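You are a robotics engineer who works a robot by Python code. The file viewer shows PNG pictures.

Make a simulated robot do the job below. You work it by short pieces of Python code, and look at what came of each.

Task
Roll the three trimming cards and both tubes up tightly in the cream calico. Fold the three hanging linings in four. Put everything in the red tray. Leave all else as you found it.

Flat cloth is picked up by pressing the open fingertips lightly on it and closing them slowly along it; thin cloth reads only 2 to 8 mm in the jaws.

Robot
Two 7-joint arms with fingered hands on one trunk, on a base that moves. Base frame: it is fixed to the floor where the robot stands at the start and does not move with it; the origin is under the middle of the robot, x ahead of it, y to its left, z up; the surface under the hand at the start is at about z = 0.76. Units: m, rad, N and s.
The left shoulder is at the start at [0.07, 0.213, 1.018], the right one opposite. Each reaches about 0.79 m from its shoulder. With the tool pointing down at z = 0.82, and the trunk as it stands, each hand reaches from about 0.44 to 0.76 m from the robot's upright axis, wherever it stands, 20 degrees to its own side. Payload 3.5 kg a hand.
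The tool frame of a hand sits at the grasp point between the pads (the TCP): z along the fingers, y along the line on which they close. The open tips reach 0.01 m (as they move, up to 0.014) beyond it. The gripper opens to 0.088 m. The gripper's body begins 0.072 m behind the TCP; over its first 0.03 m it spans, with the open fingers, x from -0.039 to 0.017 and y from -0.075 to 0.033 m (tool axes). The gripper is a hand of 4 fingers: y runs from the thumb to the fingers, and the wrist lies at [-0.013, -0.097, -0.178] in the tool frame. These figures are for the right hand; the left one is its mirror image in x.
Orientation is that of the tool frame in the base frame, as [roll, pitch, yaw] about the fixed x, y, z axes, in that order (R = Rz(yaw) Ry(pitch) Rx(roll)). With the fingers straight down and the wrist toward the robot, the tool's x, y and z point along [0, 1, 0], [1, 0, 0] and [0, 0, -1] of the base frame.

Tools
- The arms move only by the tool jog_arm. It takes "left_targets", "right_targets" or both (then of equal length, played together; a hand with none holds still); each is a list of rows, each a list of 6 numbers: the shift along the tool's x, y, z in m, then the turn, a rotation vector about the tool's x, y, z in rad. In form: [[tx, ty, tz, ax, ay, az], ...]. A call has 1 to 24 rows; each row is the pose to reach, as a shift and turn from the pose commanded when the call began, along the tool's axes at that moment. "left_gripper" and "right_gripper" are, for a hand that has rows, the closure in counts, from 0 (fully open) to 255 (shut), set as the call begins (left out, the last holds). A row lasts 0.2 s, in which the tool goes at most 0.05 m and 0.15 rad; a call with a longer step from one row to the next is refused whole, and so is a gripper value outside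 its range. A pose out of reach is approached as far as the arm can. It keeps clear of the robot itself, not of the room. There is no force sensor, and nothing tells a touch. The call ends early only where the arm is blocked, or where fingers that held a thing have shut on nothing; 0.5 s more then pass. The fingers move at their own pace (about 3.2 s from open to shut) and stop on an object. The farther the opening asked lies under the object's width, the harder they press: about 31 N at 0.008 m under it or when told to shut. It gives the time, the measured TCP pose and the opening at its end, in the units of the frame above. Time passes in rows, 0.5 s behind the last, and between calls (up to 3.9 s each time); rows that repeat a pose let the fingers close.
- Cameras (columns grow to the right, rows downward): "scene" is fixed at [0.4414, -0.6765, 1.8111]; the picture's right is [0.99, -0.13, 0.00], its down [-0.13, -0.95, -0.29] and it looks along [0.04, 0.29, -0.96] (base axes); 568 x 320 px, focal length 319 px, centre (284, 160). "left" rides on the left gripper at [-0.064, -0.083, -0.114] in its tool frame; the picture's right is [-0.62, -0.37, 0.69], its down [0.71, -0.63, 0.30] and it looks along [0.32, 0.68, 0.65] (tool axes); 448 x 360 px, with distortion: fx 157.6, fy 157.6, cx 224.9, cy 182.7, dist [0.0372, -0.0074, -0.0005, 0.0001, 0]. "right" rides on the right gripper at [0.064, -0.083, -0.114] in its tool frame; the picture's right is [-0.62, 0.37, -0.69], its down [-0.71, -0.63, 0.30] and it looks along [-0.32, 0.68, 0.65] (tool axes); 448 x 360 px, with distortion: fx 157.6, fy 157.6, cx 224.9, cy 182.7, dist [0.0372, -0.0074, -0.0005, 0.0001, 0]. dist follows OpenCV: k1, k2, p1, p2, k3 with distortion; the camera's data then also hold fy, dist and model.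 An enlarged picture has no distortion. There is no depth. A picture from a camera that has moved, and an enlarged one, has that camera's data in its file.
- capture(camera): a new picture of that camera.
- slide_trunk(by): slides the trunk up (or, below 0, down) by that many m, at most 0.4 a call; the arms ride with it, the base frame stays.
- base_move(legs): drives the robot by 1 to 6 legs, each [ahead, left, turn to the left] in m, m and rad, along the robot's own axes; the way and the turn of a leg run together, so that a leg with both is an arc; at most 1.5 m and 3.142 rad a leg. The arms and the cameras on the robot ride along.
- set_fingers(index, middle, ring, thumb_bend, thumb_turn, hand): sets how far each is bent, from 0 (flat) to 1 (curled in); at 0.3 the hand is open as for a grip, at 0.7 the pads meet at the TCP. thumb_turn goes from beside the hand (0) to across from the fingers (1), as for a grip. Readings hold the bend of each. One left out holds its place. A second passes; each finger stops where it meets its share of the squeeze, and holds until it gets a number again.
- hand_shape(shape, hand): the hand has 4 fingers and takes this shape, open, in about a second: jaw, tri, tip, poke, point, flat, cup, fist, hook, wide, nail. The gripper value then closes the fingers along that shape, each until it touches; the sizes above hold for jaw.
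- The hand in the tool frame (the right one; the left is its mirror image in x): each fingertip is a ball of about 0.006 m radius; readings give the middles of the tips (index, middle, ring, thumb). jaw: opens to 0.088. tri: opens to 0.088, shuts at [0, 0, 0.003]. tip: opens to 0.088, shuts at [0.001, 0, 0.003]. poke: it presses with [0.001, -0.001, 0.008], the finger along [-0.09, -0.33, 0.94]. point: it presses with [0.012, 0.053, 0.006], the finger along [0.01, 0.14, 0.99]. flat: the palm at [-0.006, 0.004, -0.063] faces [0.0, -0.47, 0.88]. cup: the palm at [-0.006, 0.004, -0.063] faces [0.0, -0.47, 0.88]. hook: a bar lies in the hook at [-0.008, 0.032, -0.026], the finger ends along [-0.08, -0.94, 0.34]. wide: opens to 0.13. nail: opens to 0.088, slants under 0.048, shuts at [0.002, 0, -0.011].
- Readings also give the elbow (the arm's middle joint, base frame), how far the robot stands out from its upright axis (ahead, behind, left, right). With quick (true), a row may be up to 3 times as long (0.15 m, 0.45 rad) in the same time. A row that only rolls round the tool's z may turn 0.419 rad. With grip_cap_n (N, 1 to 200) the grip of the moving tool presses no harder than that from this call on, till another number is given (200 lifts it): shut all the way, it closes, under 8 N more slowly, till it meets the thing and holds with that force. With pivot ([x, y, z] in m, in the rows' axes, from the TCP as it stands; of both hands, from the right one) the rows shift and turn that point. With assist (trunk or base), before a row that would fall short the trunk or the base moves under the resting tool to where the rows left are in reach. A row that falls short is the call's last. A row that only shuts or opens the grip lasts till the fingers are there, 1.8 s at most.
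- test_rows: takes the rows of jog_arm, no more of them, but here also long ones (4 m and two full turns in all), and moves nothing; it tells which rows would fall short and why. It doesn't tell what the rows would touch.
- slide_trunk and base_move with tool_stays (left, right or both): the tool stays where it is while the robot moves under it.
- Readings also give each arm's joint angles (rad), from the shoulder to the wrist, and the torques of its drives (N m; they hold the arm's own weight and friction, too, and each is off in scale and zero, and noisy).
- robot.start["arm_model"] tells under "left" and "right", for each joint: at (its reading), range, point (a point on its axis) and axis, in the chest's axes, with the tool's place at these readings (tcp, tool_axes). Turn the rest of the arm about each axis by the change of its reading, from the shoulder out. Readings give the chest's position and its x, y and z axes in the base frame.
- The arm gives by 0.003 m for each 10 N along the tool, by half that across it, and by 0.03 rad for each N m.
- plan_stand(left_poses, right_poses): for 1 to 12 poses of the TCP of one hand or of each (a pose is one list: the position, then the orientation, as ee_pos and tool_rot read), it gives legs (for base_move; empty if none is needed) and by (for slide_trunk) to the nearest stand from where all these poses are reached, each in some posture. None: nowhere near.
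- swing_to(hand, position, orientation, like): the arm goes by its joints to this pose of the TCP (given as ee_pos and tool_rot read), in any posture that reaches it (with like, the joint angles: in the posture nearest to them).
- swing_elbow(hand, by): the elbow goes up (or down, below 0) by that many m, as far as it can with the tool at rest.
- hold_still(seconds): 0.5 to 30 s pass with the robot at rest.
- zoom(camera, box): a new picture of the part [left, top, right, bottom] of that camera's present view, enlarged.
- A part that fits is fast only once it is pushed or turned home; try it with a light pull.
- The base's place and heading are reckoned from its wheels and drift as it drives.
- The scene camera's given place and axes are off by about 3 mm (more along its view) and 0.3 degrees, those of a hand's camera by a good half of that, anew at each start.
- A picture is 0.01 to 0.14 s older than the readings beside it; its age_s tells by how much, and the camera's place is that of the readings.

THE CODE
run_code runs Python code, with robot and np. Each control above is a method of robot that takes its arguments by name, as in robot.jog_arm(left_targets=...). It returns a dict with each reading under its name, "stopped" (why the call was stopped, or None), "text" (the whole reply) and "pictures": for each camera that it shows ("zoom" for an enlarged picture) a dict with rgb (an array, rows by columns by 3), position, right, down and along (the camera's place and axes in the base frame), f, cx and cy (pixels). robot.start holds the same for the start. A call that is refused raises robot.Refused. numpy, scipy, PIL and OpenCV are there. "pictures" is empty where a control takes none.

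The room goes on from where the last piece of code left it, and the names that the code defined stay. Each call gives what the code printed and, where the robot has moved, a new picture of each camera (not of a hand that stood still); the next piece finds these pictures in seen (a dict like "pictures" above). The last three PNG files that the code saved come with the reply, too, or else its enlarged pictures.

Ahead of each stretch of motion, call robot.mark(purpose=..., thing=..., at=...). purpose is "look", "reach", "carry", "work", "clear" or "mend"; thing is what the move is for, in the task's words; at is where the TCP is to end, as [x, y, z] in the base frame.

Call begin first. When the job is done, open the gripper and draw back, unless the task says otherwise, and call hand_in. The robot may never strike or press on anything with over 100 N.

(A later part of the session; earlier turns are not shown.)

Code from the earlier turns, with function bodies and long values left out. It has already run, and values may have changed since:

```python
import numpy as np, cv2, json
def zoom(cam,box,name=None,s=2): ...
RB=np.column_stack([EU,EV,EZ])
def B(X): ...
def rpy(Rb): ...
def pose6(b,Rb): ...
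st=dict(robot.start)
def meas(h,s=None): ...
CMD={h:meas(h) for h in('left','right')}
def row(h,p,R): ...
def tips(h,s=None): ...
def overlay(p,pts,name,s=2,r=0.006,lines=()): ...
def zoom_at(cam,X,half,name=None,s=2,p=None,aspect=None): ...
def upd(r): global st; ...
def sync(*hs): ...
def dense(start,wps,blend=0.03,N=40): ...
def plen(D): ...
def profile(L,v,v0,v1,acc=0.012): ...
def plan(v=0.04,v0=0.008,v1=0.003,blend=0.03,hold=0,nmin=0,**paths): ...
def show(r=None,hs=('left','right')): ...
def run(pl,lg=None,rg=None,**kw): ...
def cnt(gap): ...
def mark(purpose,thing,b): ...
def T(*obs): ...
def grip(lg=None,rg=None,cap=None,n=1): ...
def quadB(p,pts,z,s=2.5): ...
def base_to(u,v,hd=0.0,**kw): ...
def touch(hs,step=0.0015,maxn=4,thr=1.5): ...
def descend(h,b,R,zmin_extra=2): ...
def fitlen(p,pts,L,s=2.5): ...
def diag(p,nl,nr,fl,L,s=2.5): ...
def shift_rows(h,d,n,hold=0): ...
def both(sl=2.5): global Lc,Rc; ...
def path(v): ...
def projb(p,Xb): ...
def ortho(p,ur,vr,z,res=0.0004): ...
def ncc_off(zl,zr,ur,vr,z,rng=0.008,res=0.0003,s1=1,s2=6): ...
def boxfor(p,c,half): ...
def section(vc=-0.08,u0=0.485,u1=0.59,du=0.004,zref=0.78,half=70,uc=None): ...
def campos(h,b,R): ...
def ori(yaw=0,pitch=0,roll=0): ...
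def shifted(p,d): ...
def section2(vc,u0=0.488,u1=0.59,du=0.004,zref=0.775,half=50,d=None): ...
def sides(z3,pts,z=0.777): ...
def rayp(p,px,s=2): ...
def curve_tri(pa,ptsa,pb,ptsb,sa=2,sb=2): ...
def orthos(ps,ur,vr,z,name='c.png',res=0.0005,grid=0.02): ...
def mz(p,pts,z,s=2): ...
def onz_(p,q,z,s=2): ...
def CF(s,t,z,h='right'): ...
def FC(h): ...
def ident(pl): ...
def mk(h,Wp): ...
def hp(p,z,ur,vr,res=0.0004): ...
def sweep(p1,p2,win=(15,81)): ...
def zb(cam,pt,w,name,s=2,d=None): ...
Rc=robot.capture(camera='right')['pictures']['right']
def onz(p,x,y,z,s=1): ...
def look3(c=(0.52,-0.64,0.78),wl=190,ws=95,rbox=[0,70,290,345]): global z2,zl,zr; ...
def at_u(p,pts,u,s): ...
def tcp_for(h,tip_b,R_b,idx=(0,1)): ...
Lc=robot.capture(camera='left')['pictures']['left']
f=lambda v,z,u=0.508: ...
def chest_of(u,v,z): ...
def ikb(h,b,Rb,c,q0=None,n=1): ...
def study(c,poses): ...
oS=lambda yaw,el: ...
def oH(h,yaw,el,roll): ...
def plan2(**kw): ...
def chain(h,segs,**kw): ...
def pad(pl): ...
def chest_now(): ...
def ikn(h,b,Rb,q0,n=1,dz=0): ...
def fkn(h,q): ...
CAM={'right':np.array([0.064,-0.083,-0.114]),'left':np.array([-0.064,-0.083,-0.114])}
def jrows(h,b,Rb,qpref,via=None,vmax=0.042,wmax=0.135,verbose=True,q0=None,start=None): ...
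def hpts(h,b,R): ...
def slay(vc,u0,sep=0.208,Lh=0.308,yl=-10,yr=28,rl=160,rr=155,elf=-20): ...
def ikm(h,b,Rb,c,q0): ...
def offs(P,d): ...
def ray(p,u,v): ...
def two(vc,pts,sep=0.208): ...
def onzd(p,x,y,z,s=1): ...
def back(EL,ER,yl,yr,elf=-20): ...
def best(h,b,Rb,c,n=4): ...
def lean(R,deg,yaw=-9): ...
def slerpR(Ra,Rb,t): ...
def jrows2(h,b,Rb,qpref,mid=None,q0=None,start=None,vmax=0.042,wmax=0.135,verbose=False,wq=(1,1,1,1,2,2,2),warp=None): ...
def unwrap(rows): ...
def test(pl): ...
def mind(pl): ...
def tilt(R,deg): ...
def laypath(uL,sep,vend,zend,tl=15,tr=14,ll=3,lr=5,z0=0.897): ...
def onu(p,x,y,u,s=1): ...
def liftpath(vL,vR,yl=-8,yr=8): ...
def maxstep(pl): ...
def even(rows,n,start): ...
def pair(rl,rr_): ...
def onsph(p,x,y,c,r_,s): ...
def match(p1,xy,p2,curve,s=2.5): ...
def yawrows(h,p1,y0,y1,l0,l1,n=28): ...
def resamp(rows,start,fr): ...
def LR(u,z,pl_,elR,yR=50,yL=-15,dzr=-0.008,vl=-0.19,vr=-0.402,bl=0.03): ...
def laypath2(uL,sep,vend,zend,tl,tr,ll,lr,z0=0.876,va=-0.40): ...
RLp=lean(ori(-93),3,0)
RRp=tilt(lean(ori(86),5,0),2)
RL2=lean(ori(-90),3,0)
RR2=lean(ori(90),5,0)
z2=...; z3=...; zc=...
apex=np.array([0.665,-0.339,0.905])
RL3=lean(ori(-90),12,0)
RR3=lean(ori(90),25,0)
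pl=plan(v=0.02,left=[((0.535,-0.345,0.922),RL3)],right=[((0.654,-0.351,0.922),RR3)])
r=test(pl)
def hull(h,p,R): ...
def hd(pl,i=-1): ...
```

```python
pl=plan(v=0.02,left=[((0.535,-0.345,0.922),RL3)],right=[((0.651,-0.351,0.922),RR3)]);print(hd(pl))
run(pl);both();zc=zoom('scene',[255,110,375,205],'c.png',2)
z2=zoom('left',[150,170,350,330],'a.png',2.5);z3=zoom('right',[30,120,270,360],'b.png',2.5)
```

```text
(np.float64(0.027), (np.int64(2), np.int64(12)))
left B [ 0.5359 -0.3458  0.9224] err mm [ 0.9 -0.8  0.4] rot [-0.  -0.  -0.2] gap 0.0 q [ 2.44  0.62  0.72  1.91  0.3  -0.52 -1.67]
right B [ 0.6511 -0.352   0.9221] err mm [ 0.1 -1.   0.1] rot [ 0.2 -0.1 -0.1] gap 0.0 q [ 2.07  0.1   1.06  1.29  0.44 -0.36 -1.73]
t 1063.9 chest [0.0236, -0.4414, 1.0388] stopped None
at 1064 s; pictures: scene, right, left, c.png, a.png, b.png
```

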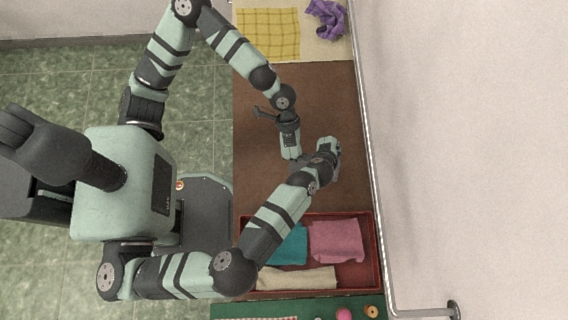

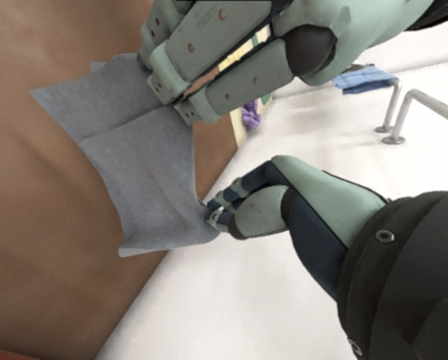

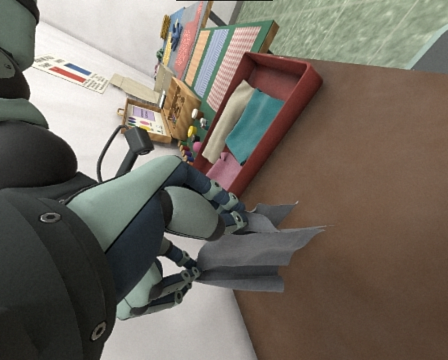

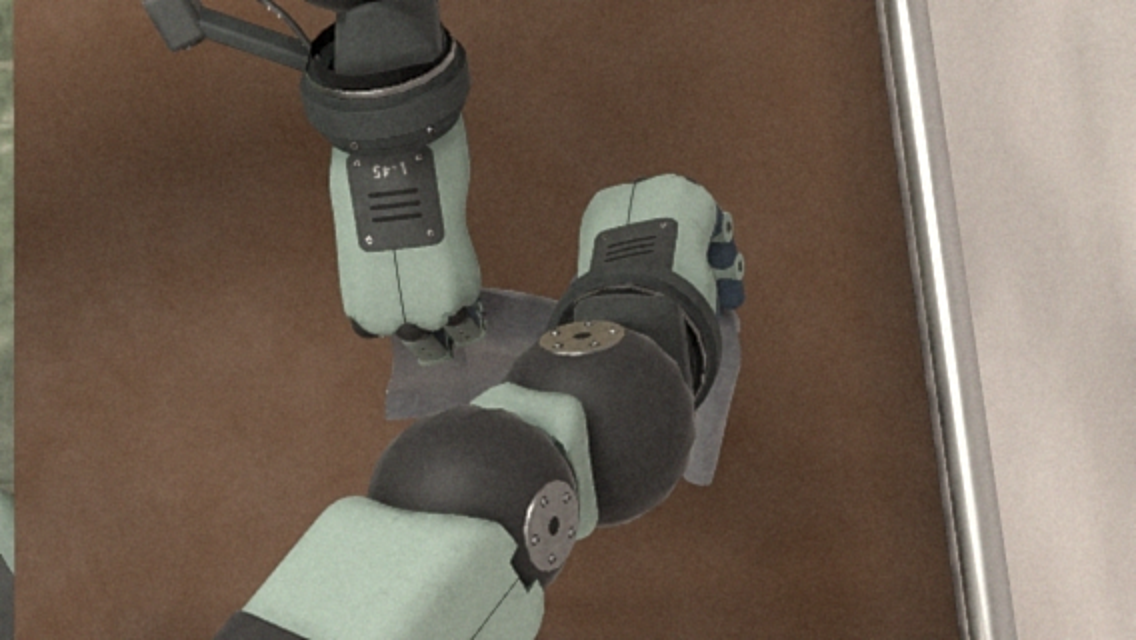

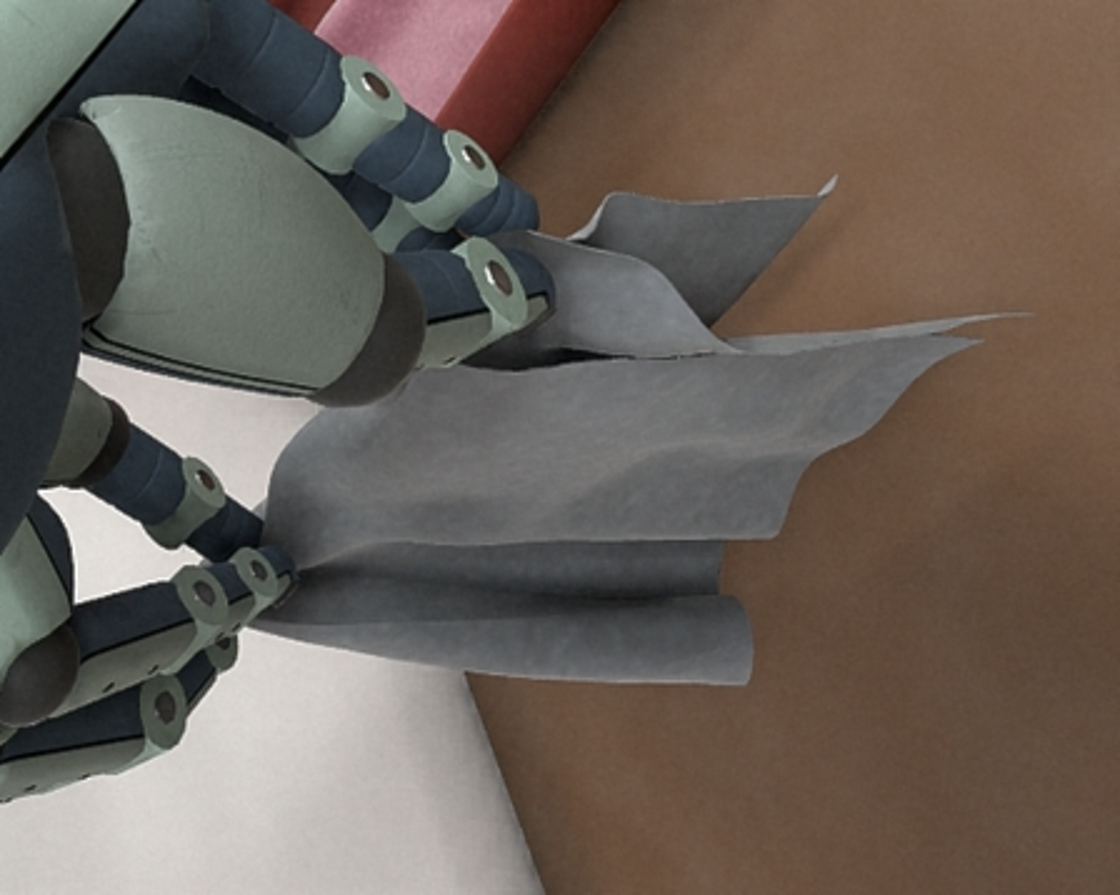

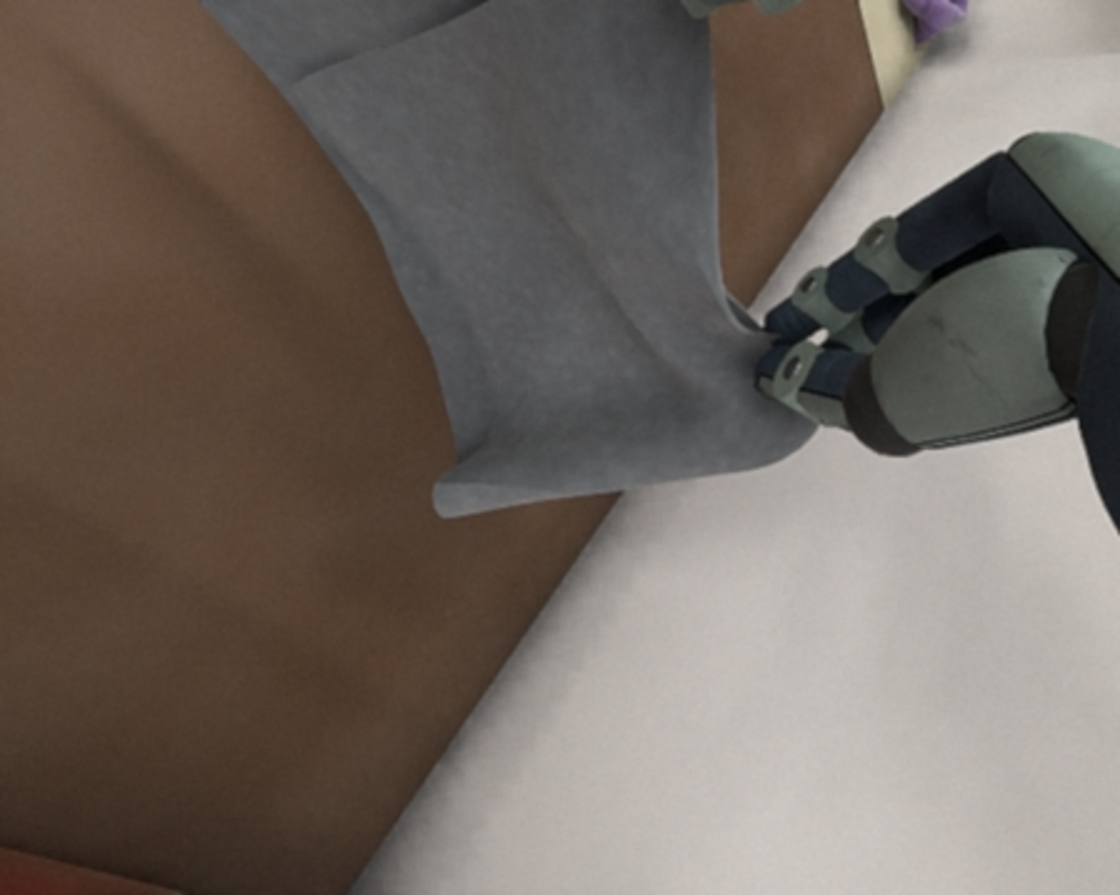

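```python
print('R tube end',T((z3,440,510,2.5),(zc,700,485,2)))
print('R low corner',T((z2,837,176,2.5),(zc,386,419,2),(Rc,29*2.5,92*2.5,2.5)))
for z in (0.79,0.80,0.81): print(z,'L tube',onz(z2,750,645,z,2.5),'low corner',onz(z2,1033,315,z,2.5),'top corner',onz(z2,985,341,z,2.5),'pleat',onz(z2,778,537,z,2.5),onz(z2,722,560,z,2.5))
zr=zoom('right',[10,20,230,200],'b.png',2.5)
zl=zoom('left',[230,190,340,300],'a.png',2.5)
```

```text
R tube end (array([ 0.6689, -0.41  ,  0.8245]), array([0.0031, 0.0031]))
R low corner (array([ 0.5224, -0.3629,  0.8026]), array([0.0011, 0.0054, 0.0046]))
0.79 L tube [ 0.634 -0.297  0.79 ] low corner [ 0.517 -0.314  0.79 ] top corner [ 0.529 -0.316  0.79 ] pleat [ 0.607 -0.312  0.79 ] [ 0.627 -0.317  0.79 ]
0.8 L tube [ 0.626 -0.296  0.8  ] low corner [ 0.514 -0.311  0.8  ] top corner [ 0.525 -0.313  0.8  ] pleat [ 0.6  -0.31  0.8 ] [ 0.619 -0.314  0.8  ]
0.81 L tube [ 0.618 -0.294  0.81 ] low corner [ 0.511 -0.309  0.81 ] top corner [ 0.522 -0.311  0.81 ] pleat [ 0.593 -0.308  0.81 ] [ 0.612 -0.312  0.81 ]
at 1064 s; pictures: b.png, a.png
```

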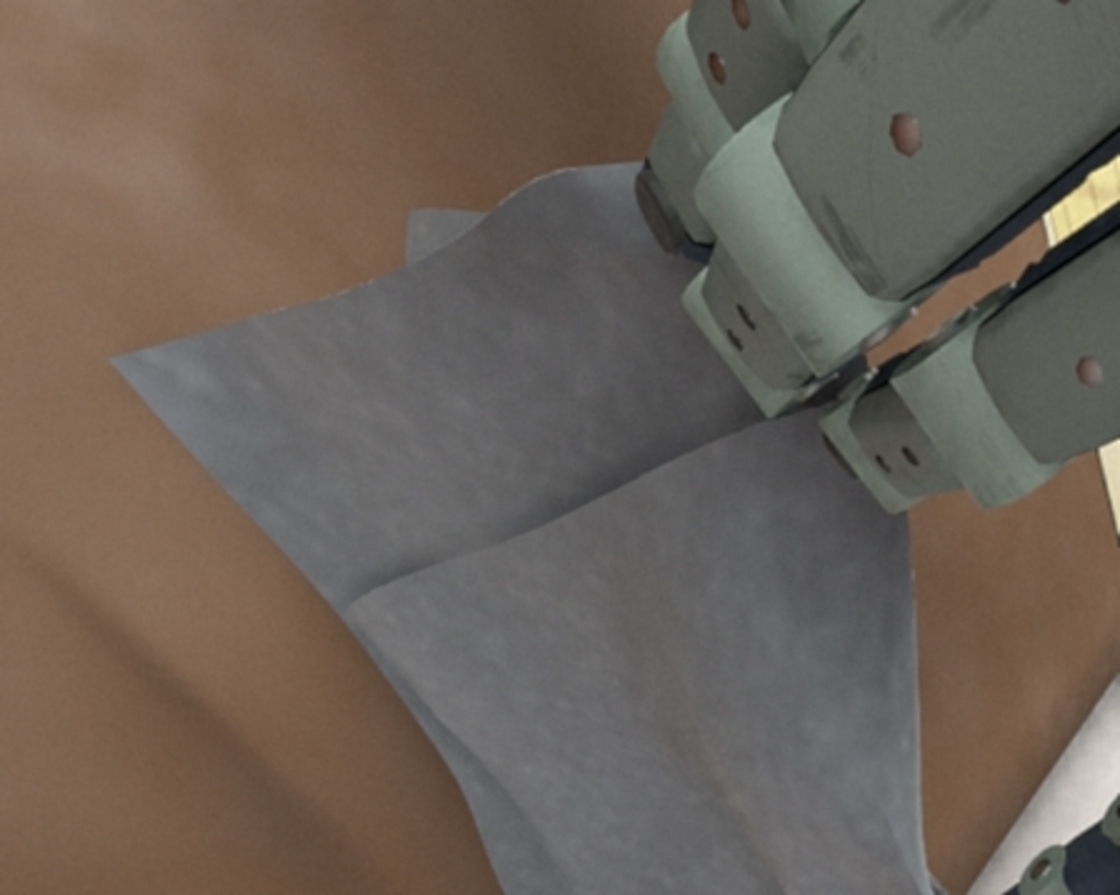

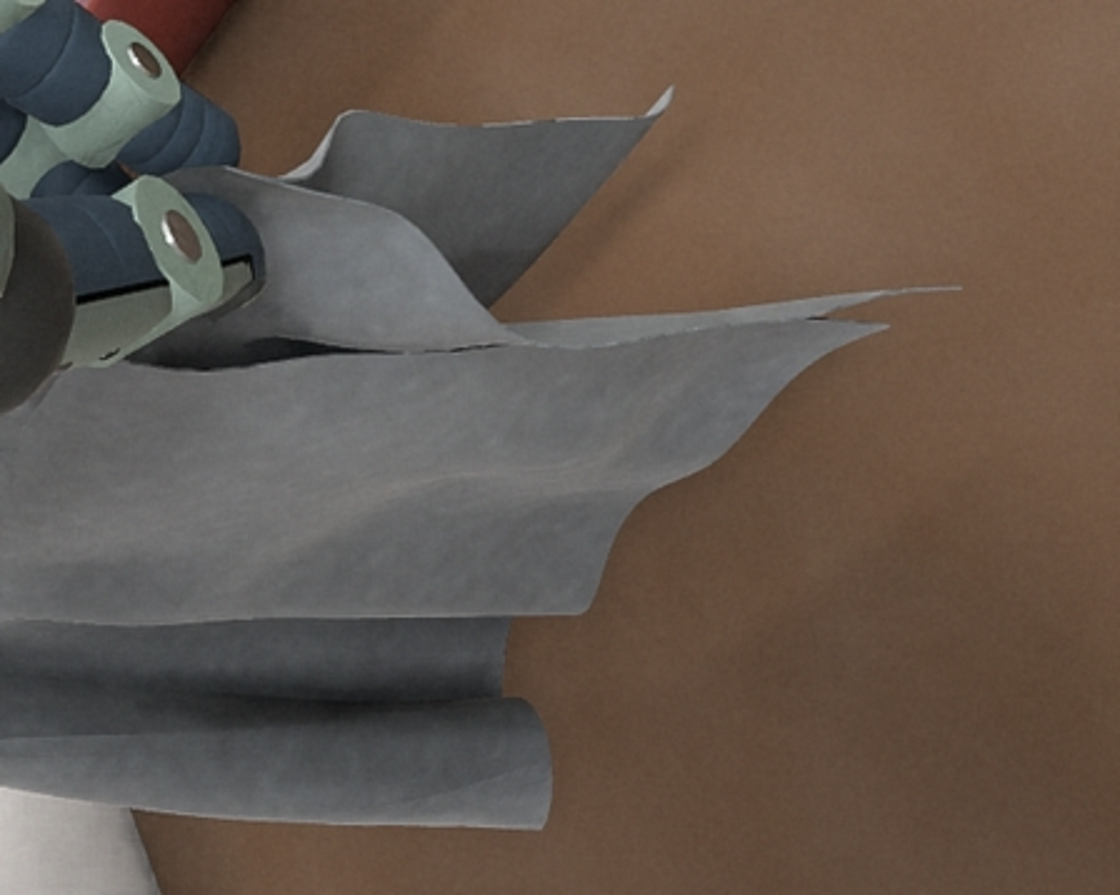

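```python
def laypath3(sep,vend,zend,tl,tr,ll,lr,u0=0.445,u1=0.424):
    out={}
    for h,du,R0,t,dv in (('left',0,lean(ori(-90),ll,0),tl,0.006),('right',sep,lean(ori(90),lr,0),tr,0)):
        out[h]=[((u0+0.02+du,-0.385+dv,0.895),R0,0.03),((u0+du,-0.425+dv,0.882),R0,0.02),((u0-0.006+du,-0.485+dv,0.884),R0),((u0-0.012+du,-0.535+dv,0.876),tilt(R0,t*0.5)),((u1+du,vend+0.008+dv,zend+0.036),tilt(R0,t),0.02),((u1+du,vend+dv,zend),tilt(R0,t))]
    return out
lp=laypath3(0.116,-0.630,0.796,tl=8,tr=8,ll=12,lr=25)
pl=plan(v=0.024,**lp);r=test(pl);print([hd(pl,i)[0] for i in range(len(pl['left']))])
for h in pl:
    P=np.array([B(p) for p in hull(h,*pl[h][-1])]);print(h,P.min(0).round(3),P.max(0).round(3))
```

```text
18 rows: every row is in reach
[np.float64(0.027), np.float64(0.027), np.float64(0.027), np.float64(0.027), np.float64(0.027), np.float64(0.027), np.float64(0.027), np.float64(0.027), np.float64(0.027), np.float64(0.027), np.float64(0.027), np.float64(0.027), np.float64(0.027), np.float64(0.027), np.float64(0.027), np.float64(0.027), np.float64(0.027), np.float64(0.027)]
left [ 0.319 -0.668  0.826] [ 0.454 -0.537  0.952]
right [ 0.413 -0.742  0.828] [ 0.558 -0.599  0.928]
at 1064 s; pictures: scene
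```

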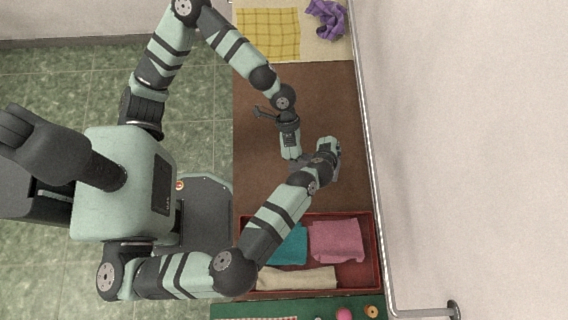

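```python
mark('carry','grey lining',(0.54,-0.63,0.796))
run(pl);both();zc=zoom('scene',[230,195,400,305],'c.png',2)
```

```text
left B [ 0.4249 -0.6235  0.796 ] err mm [0.9 0.5 0. ] rot [-0.1  0.   0.1] gap 0.0 q [ 2.15 -0.29  1.    1.72  0.39 -0.04 -1.09]
right B [ 0.5404 -0.6302  0.7955] err mm [ 0.4 -0.2 -0.5] rot [-0.   0.2 -0.2] gap 0.0 q [ 2.06  1.1   0.73  1.98  0.25 -0.27 -2.31]
t 1069.1 chest [0.0227, -0.4438, 1.0391] stopped None
at 1069 s; pictures: scene, right, left, a.png, b.png, c.png
```

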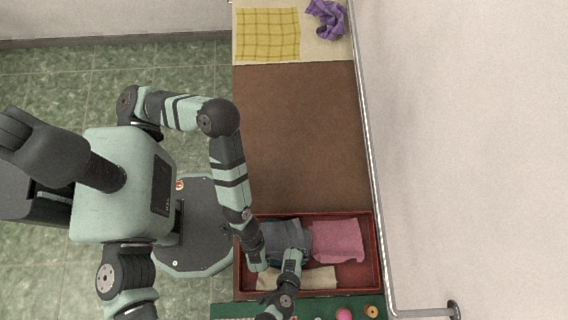

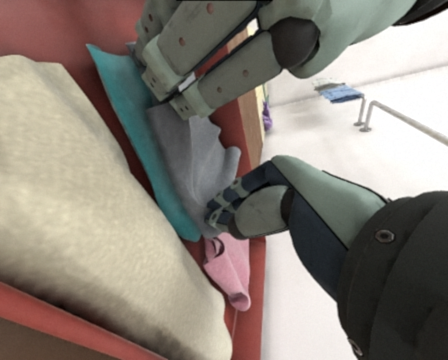

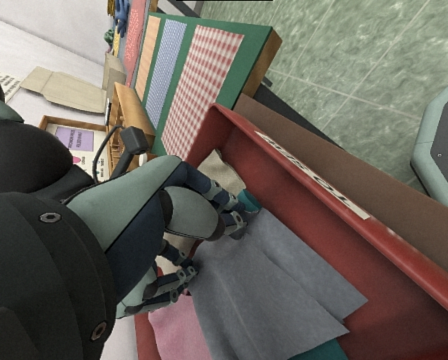

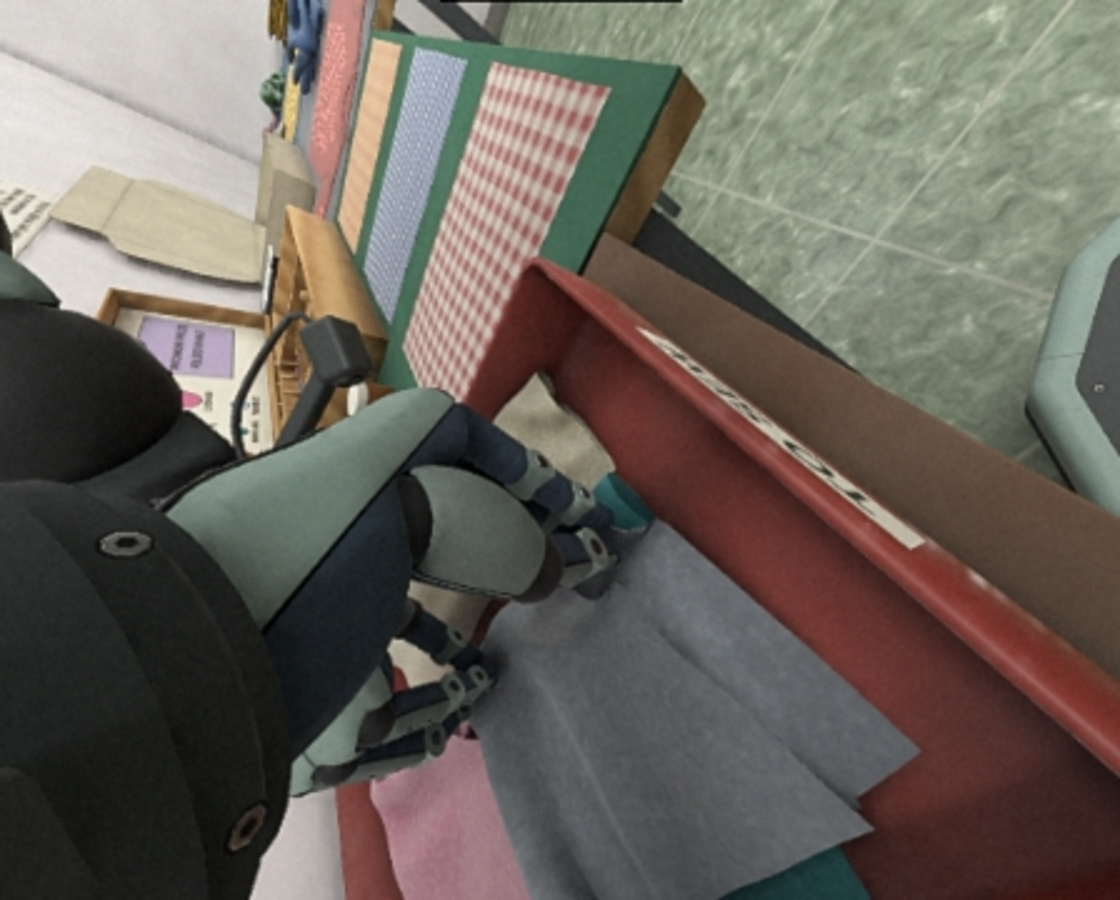

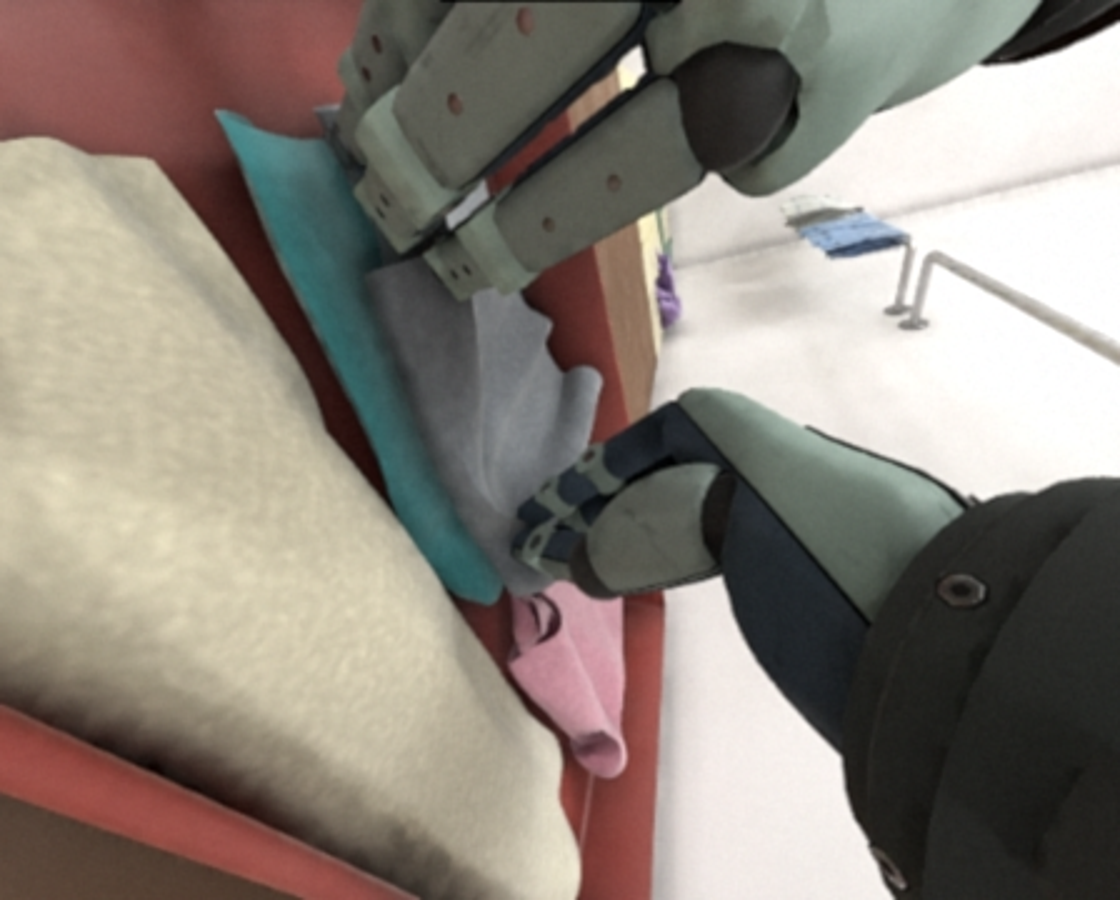

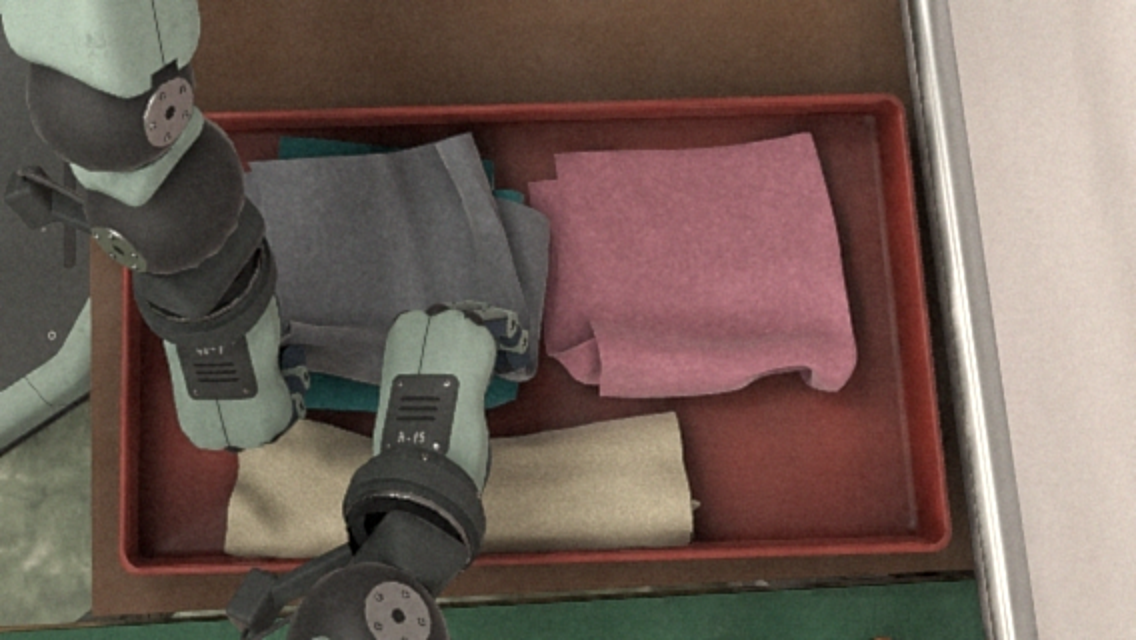

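```python
mark('clear','grey lining',(0.53,-0.635,0.86))
pl={'left':shift_rows('left',np.array([0,-0.002,-0.003]),2,1),'right':shift_rows('right',np.array([0,-0.003,-0.003]),2,1)}
run(pl,lg=cnt(0.018),rg=cnt(0.018))
pL=B(CMD['left'][0]);pR=B(CMD['right'][0]);RLc=RB.T@CMD['left'][1];RRc=RB.T@CMD['right'][1]
pl=plan(v=0.016,v0=0.005,left=[(pL+[-0.003,-0.005,0.02],RLc),(pL+[-0.012,0.008,0.075],tilt(RLc,-4))],right=[(pR+[-0.004,-0.007,0.02],RRc),(pR+[-0.005,-0.004,0.07],tilt(lean(ori(90),12,0),4))]);r=test(pl)
if 'every row' in r['text']:
    run(pl);both();zc=zoom('scene',[230,195,400,305],'c.png',2)
```

```text
left B [ 0.4246 -0.626   0.793 ] err mm [ 0.6 -0.   0. ] rot [-0.1  0.   0.1] gap 0.0194 q [ 2.15 -0.3   1.    1.71  0.39 -0.04 -1.09]
right B [ 0.5398 -0.6332  0.7924] err mm [-0.2 -0.2 -0.6] rot [ 0.1  0.2 -0.2] gap 0.018 q [ 2.05  1.1   0.72  1.97  0.24 -0.28 -2.32]
t 1070.2 chest [0.0227, -0.444, 1.0391] stopped None
7 rows: every row is in reach
left B [ 0.412  -0.6182  0.8682] err mm [ 0.  -0.2  0.2] rot [ 0.1 -0.   0.1] gap 0.0168 q [ 2.29 -0.15  1.13  1.84  0.42 -0.09 -1.04]
right B [ 0.5355 -0.6379  0.8633] err mm [ 0.5 -0.9  0.3] rot [ 0.2 -0.2 -0.2] gap 0.0182 q [ 2.24  1.    0.8   1.87  0.54 -0.56 -2.1 ]
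t 1072.1 chest [0.0226, -0.4438, 1.0387] stopped None
at 1072 s; pictures: scene, right, left, a.png, b.png, c.png
```

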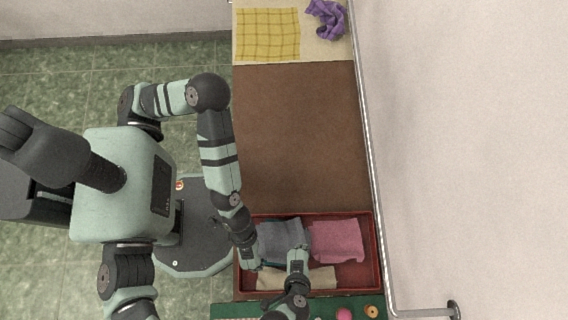

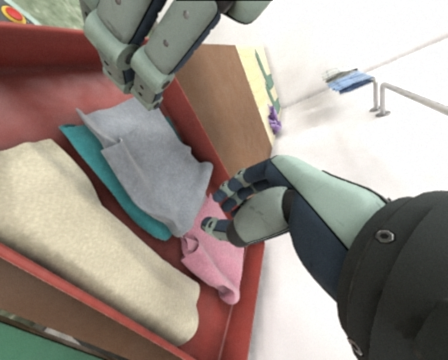

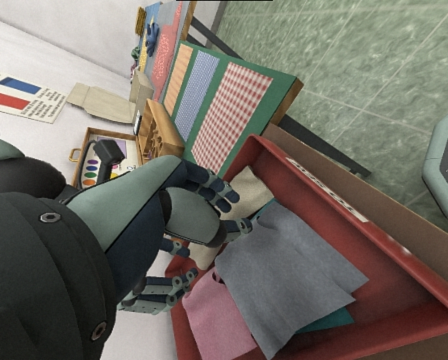

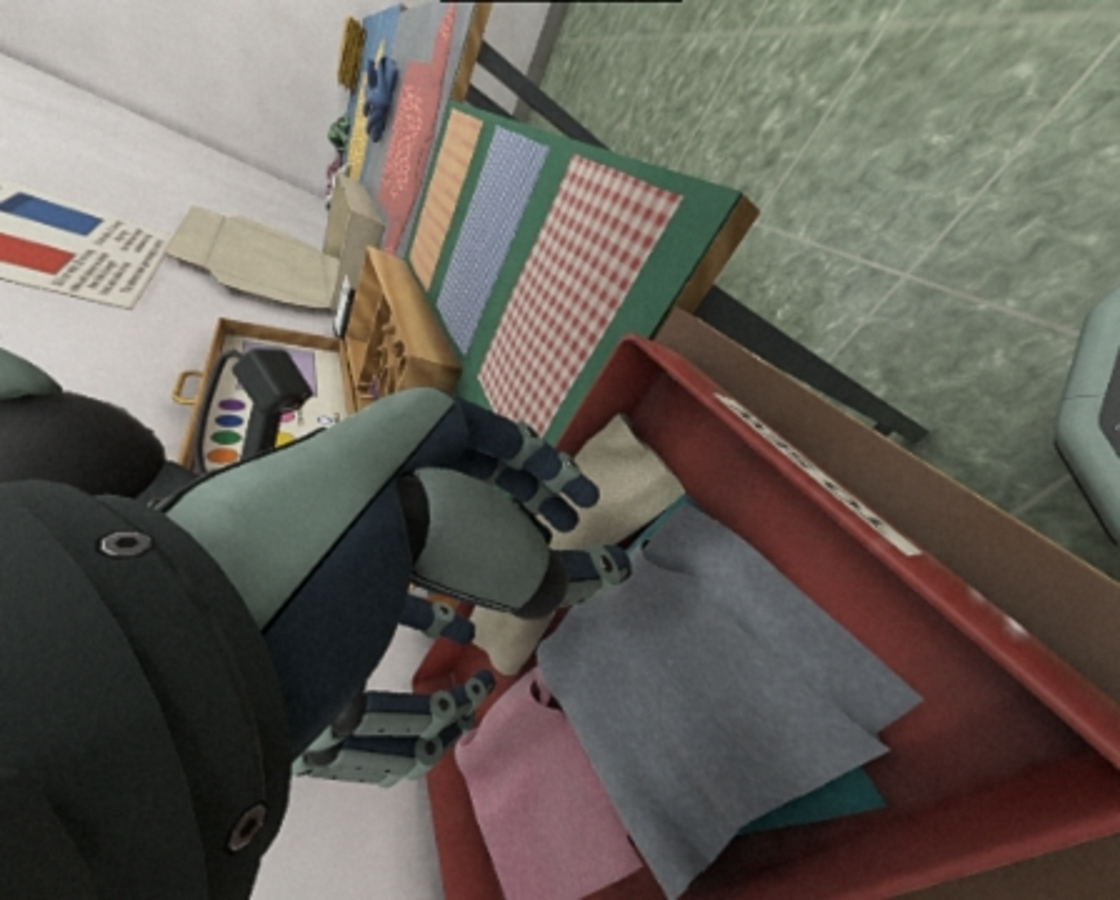

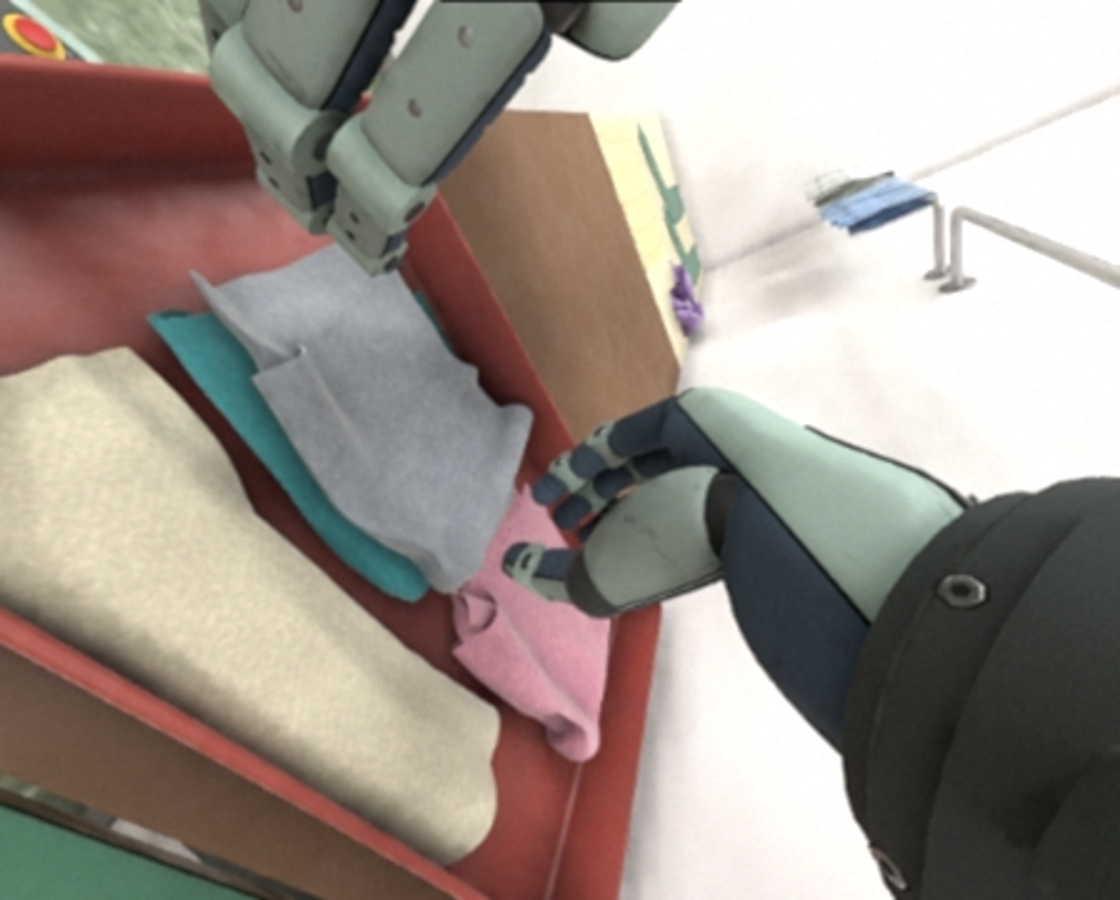

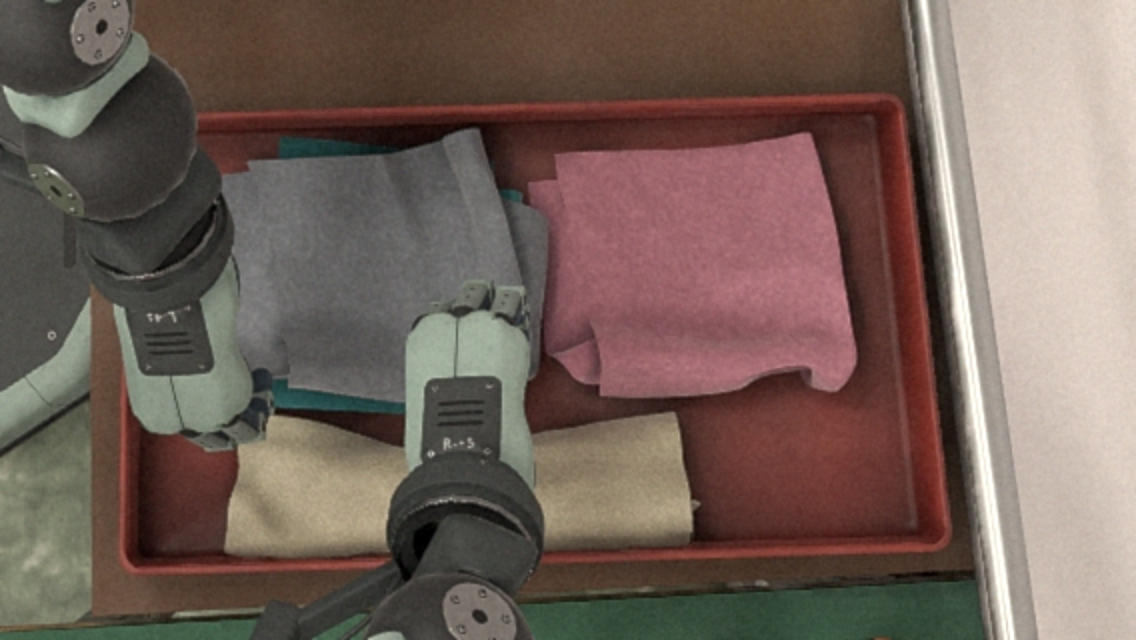

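```python
zc=zoom('scene',[245,205,325,275],'c.png',2)
z2=zoom('left',[200,185,380,360],'a.png',2.5)
z3=zoom('right',[50,85,230,255],'b.png',2.5)
```

```text
at 1072 s; pictures: c.png, a.png, b.png
```

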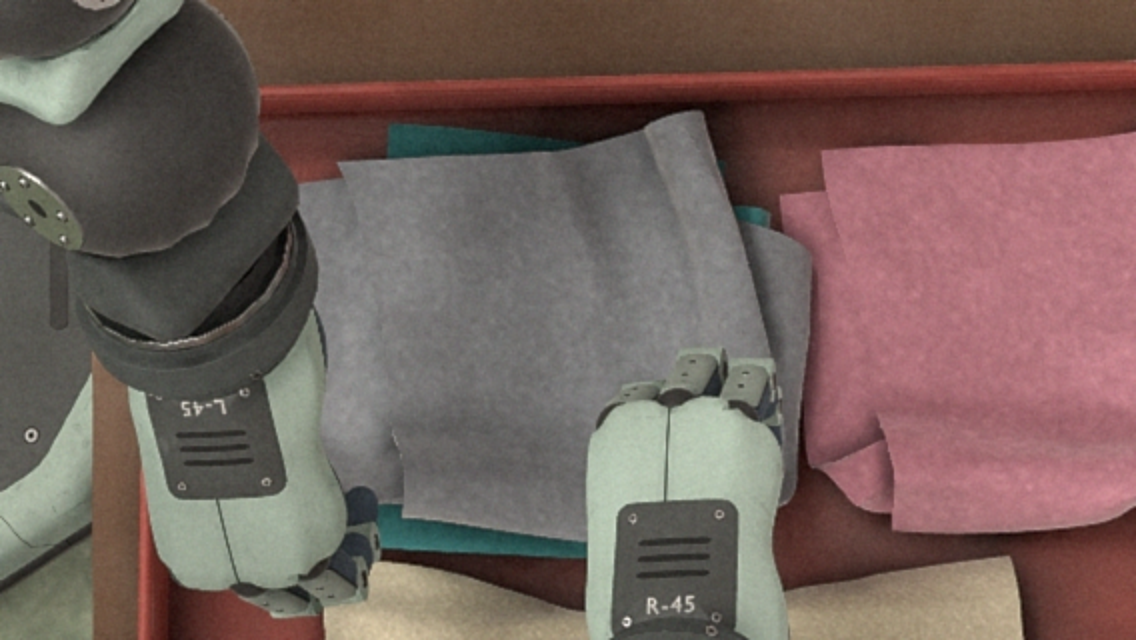

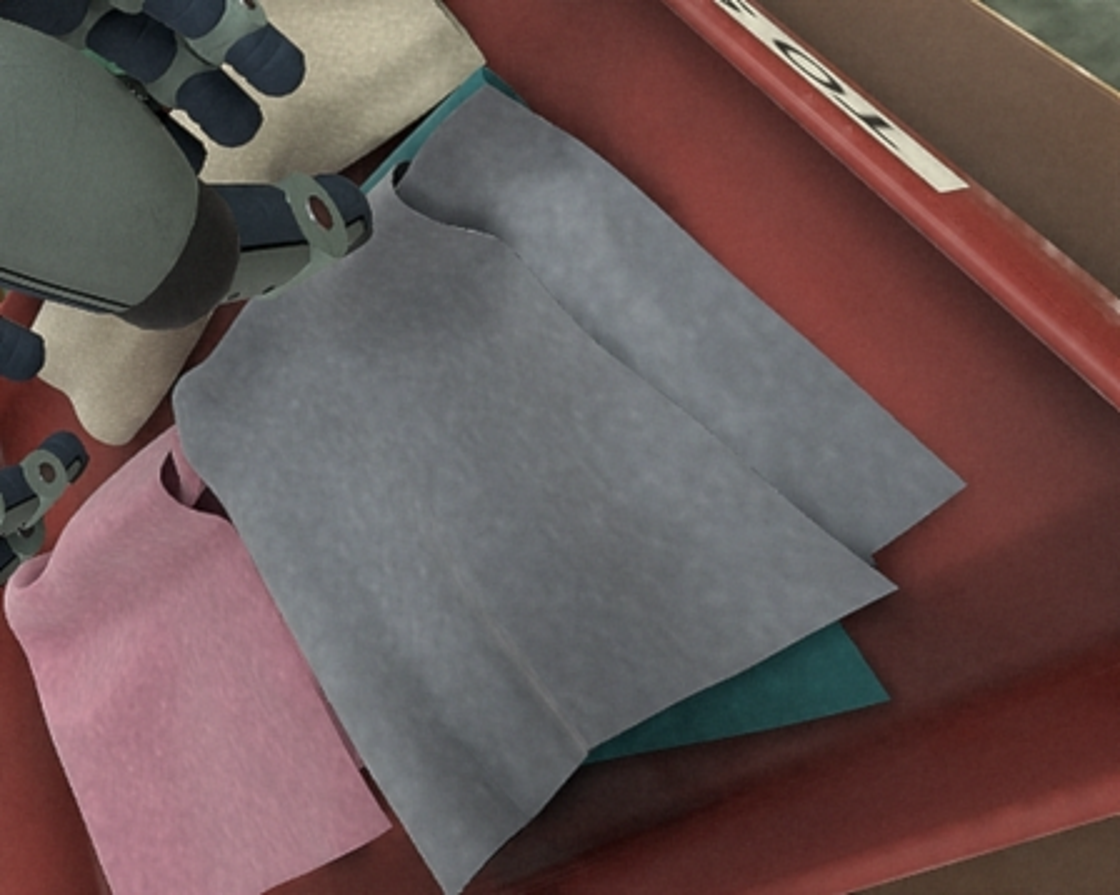

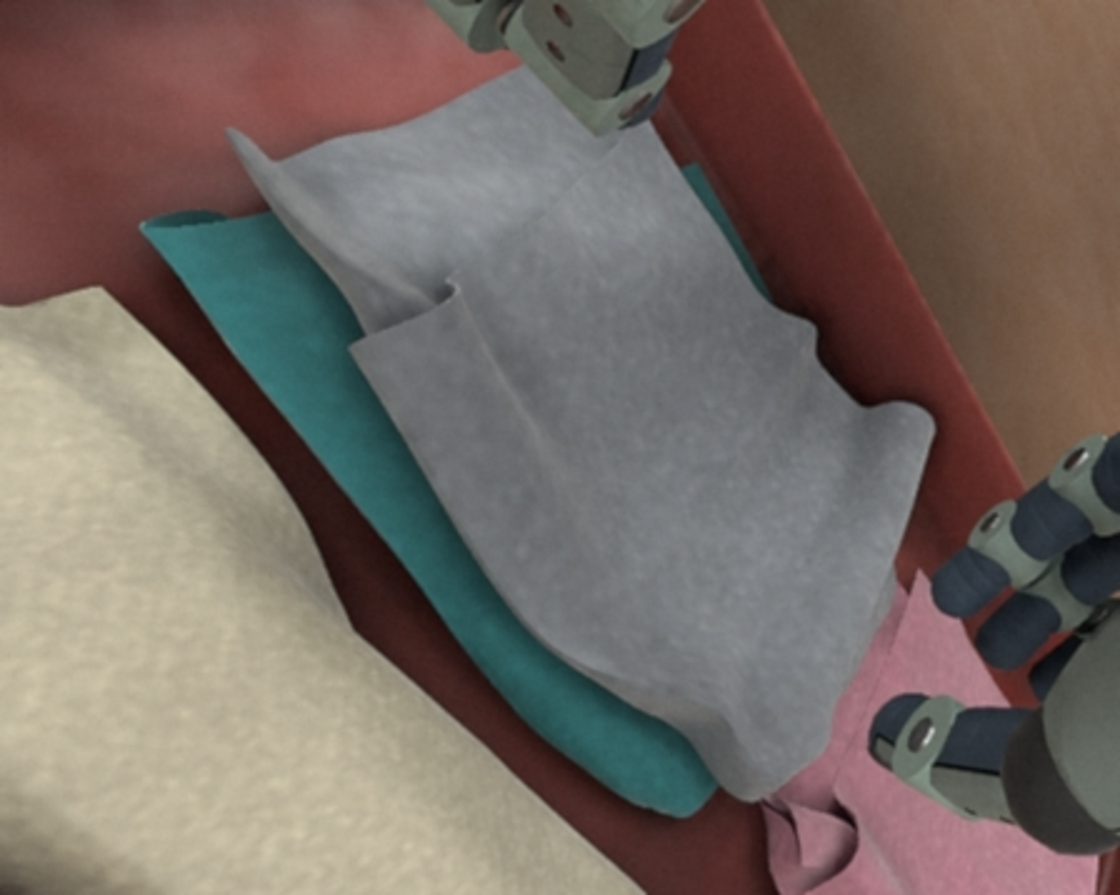

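```python
print('top far corner',T((zc,702,112,2),(z3,932,420,2.5)),T((Lc,675,898,2.5),(z3,932,420,2.5)))
print('top hem corner',T((zc,337,162,2),(z2,898,589,2.5)))
print('2nd hem corner',onz(z2,967,485,0.775,2.5))
print('ridge near end',T((z2,485,85,2.5),(z3,230,128,2.5)))
print('ridge top layer end',T((zc,403,517,2),(z3,350,348,2.5)),T((zc,393,435,2),(z3,455,280,2.5)))
print('ridge far',T((zc,785,500,2),(z3,755,800,2.5)))
print('lower far corner',onz(zc,808,255,0.78,2),onz(zc,745,225,0.78,2))
print('pleat',T((z2,588,752,2.5),(z3,812,325,2.5)))
print('teal',onz(zc,388,124,0.768,2),onz(zc,722,162,0.77,2),onz(zc,768,210,0.775,2))
```

```text
top far corner (array([ 0.5479, -0.513 ,  0.7967]), array([0.0052, 0.0052])) (array([ 0.5437, -0.5084,  0.7939]), array([0.001, 0.001]))
top hem corner (array([ 0.4242, -0.5191,  0.7642]), array([0.0036, 0.0036]))
2nd hem corner [ 0.396 -0.524  0.775]
ridge near end (array([ 0.4061, -0.6296,  0.7955]), array([0., 0.]))
ridge top layer end (array([ 0.4436, -0.6432,  0.8002]), array([0.0022, 0.0022])) (array([ 0.4414, -0.617 ,  0.7966]), array([0.0016, 0.0016]))
ridge far (array([ 0.5714, -0.6416,  0.7837]), array([0.003, 0.003]))
lower far corner [ 0.587 -0.564  0.78 ] [ 0.566 -0.553  0.78 ]
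pleat (array([ 0.4972, -0.5176,  0.7815]), array([0.0005, 0.0005]))
teal [ 0.443 -0.511  0.768] [ 0.56 -0.53  0.77] [ 0.575 -0.547  0.775]
at 1072 s; pictures: none, as the robot has not moved
```

```python
RRm=tilt(lean(ori(14),8,14),-6)
hov=np.array([0.538,-0.529,0.828])
RLw=lean(ori(-85),8,0)
pl=plan(v=0.036,left=[((0.415,-0.56,0.90),RLw),((0.44,-0.27,0.92),RLw)],right=[((0.55,-0.63,0.87),lean(ori(80),10,0),0.02),((0.545,-0.55,0.86),slerpR(lean(ori(80),10,0),RRm,0.8)),(hov,RRm)])
print([float(hd(pl,i)[0]) for i in range(len(pl['left']))],maxstep(pl));r=test(pl)
e,q,m,j=ikm('right',hov,RRm,chest_now()[0],np.array(st['right_joint angles']));print(e,q.round(2),m,j,fkn('right',q)[2][[3,5]].round(2))
```

```text
[0.06, 0.069, 0.072, 0.074, 0.083, 0.095, 0.111, 0.121, 0.128, 0.136, 0.143, 0.148, 0.153, 0.155] [[0.033 0.051]
 [0.013 0.12 ]]
14 rows: every row is in reach
3.7748607250063566e-05 [ 2.2   0.36  0.87  2.19  0.88  0.52 -0.15] 0.3230374628875392 4 [[ 0.37 -0.73  1.19]
 [ 0.42 -0.55  0.99]]
at 1072 s; pictures: scene
```

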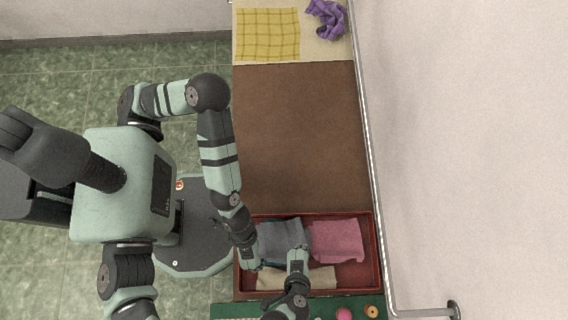

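```python
mark('mend','grey lining',hov)
run(pl,lg=cnt(0.06),rg=cnt(0.028));both();zc=zoom('scene',[245,195,345,280],'c.png',2)
```

```text
left B [ 0.4403 -0.2701  0.9198] err mm [ 0.3 -0.1 -0.2] rot [0.2 0.1 0.2] gap 0.0624 q [ 2.69  1.03  0.65  2.26  0.6  -0.51 -1.7 ]
right B [ 0.5378 -0.5294  0.8278] err mm [-0.2 -0.4 -0.2] rot [-0.   0.1  0.1] gap 0.0272 q [ 2.14  0.42  0.97  2.19  0.98  0.54 -0.18]
t 1076.1 chest [0.0224, -0.4414, 1.039] stopped None
at 1076 s; pictures: scene, right, left, a.png, b.png, c.png
```

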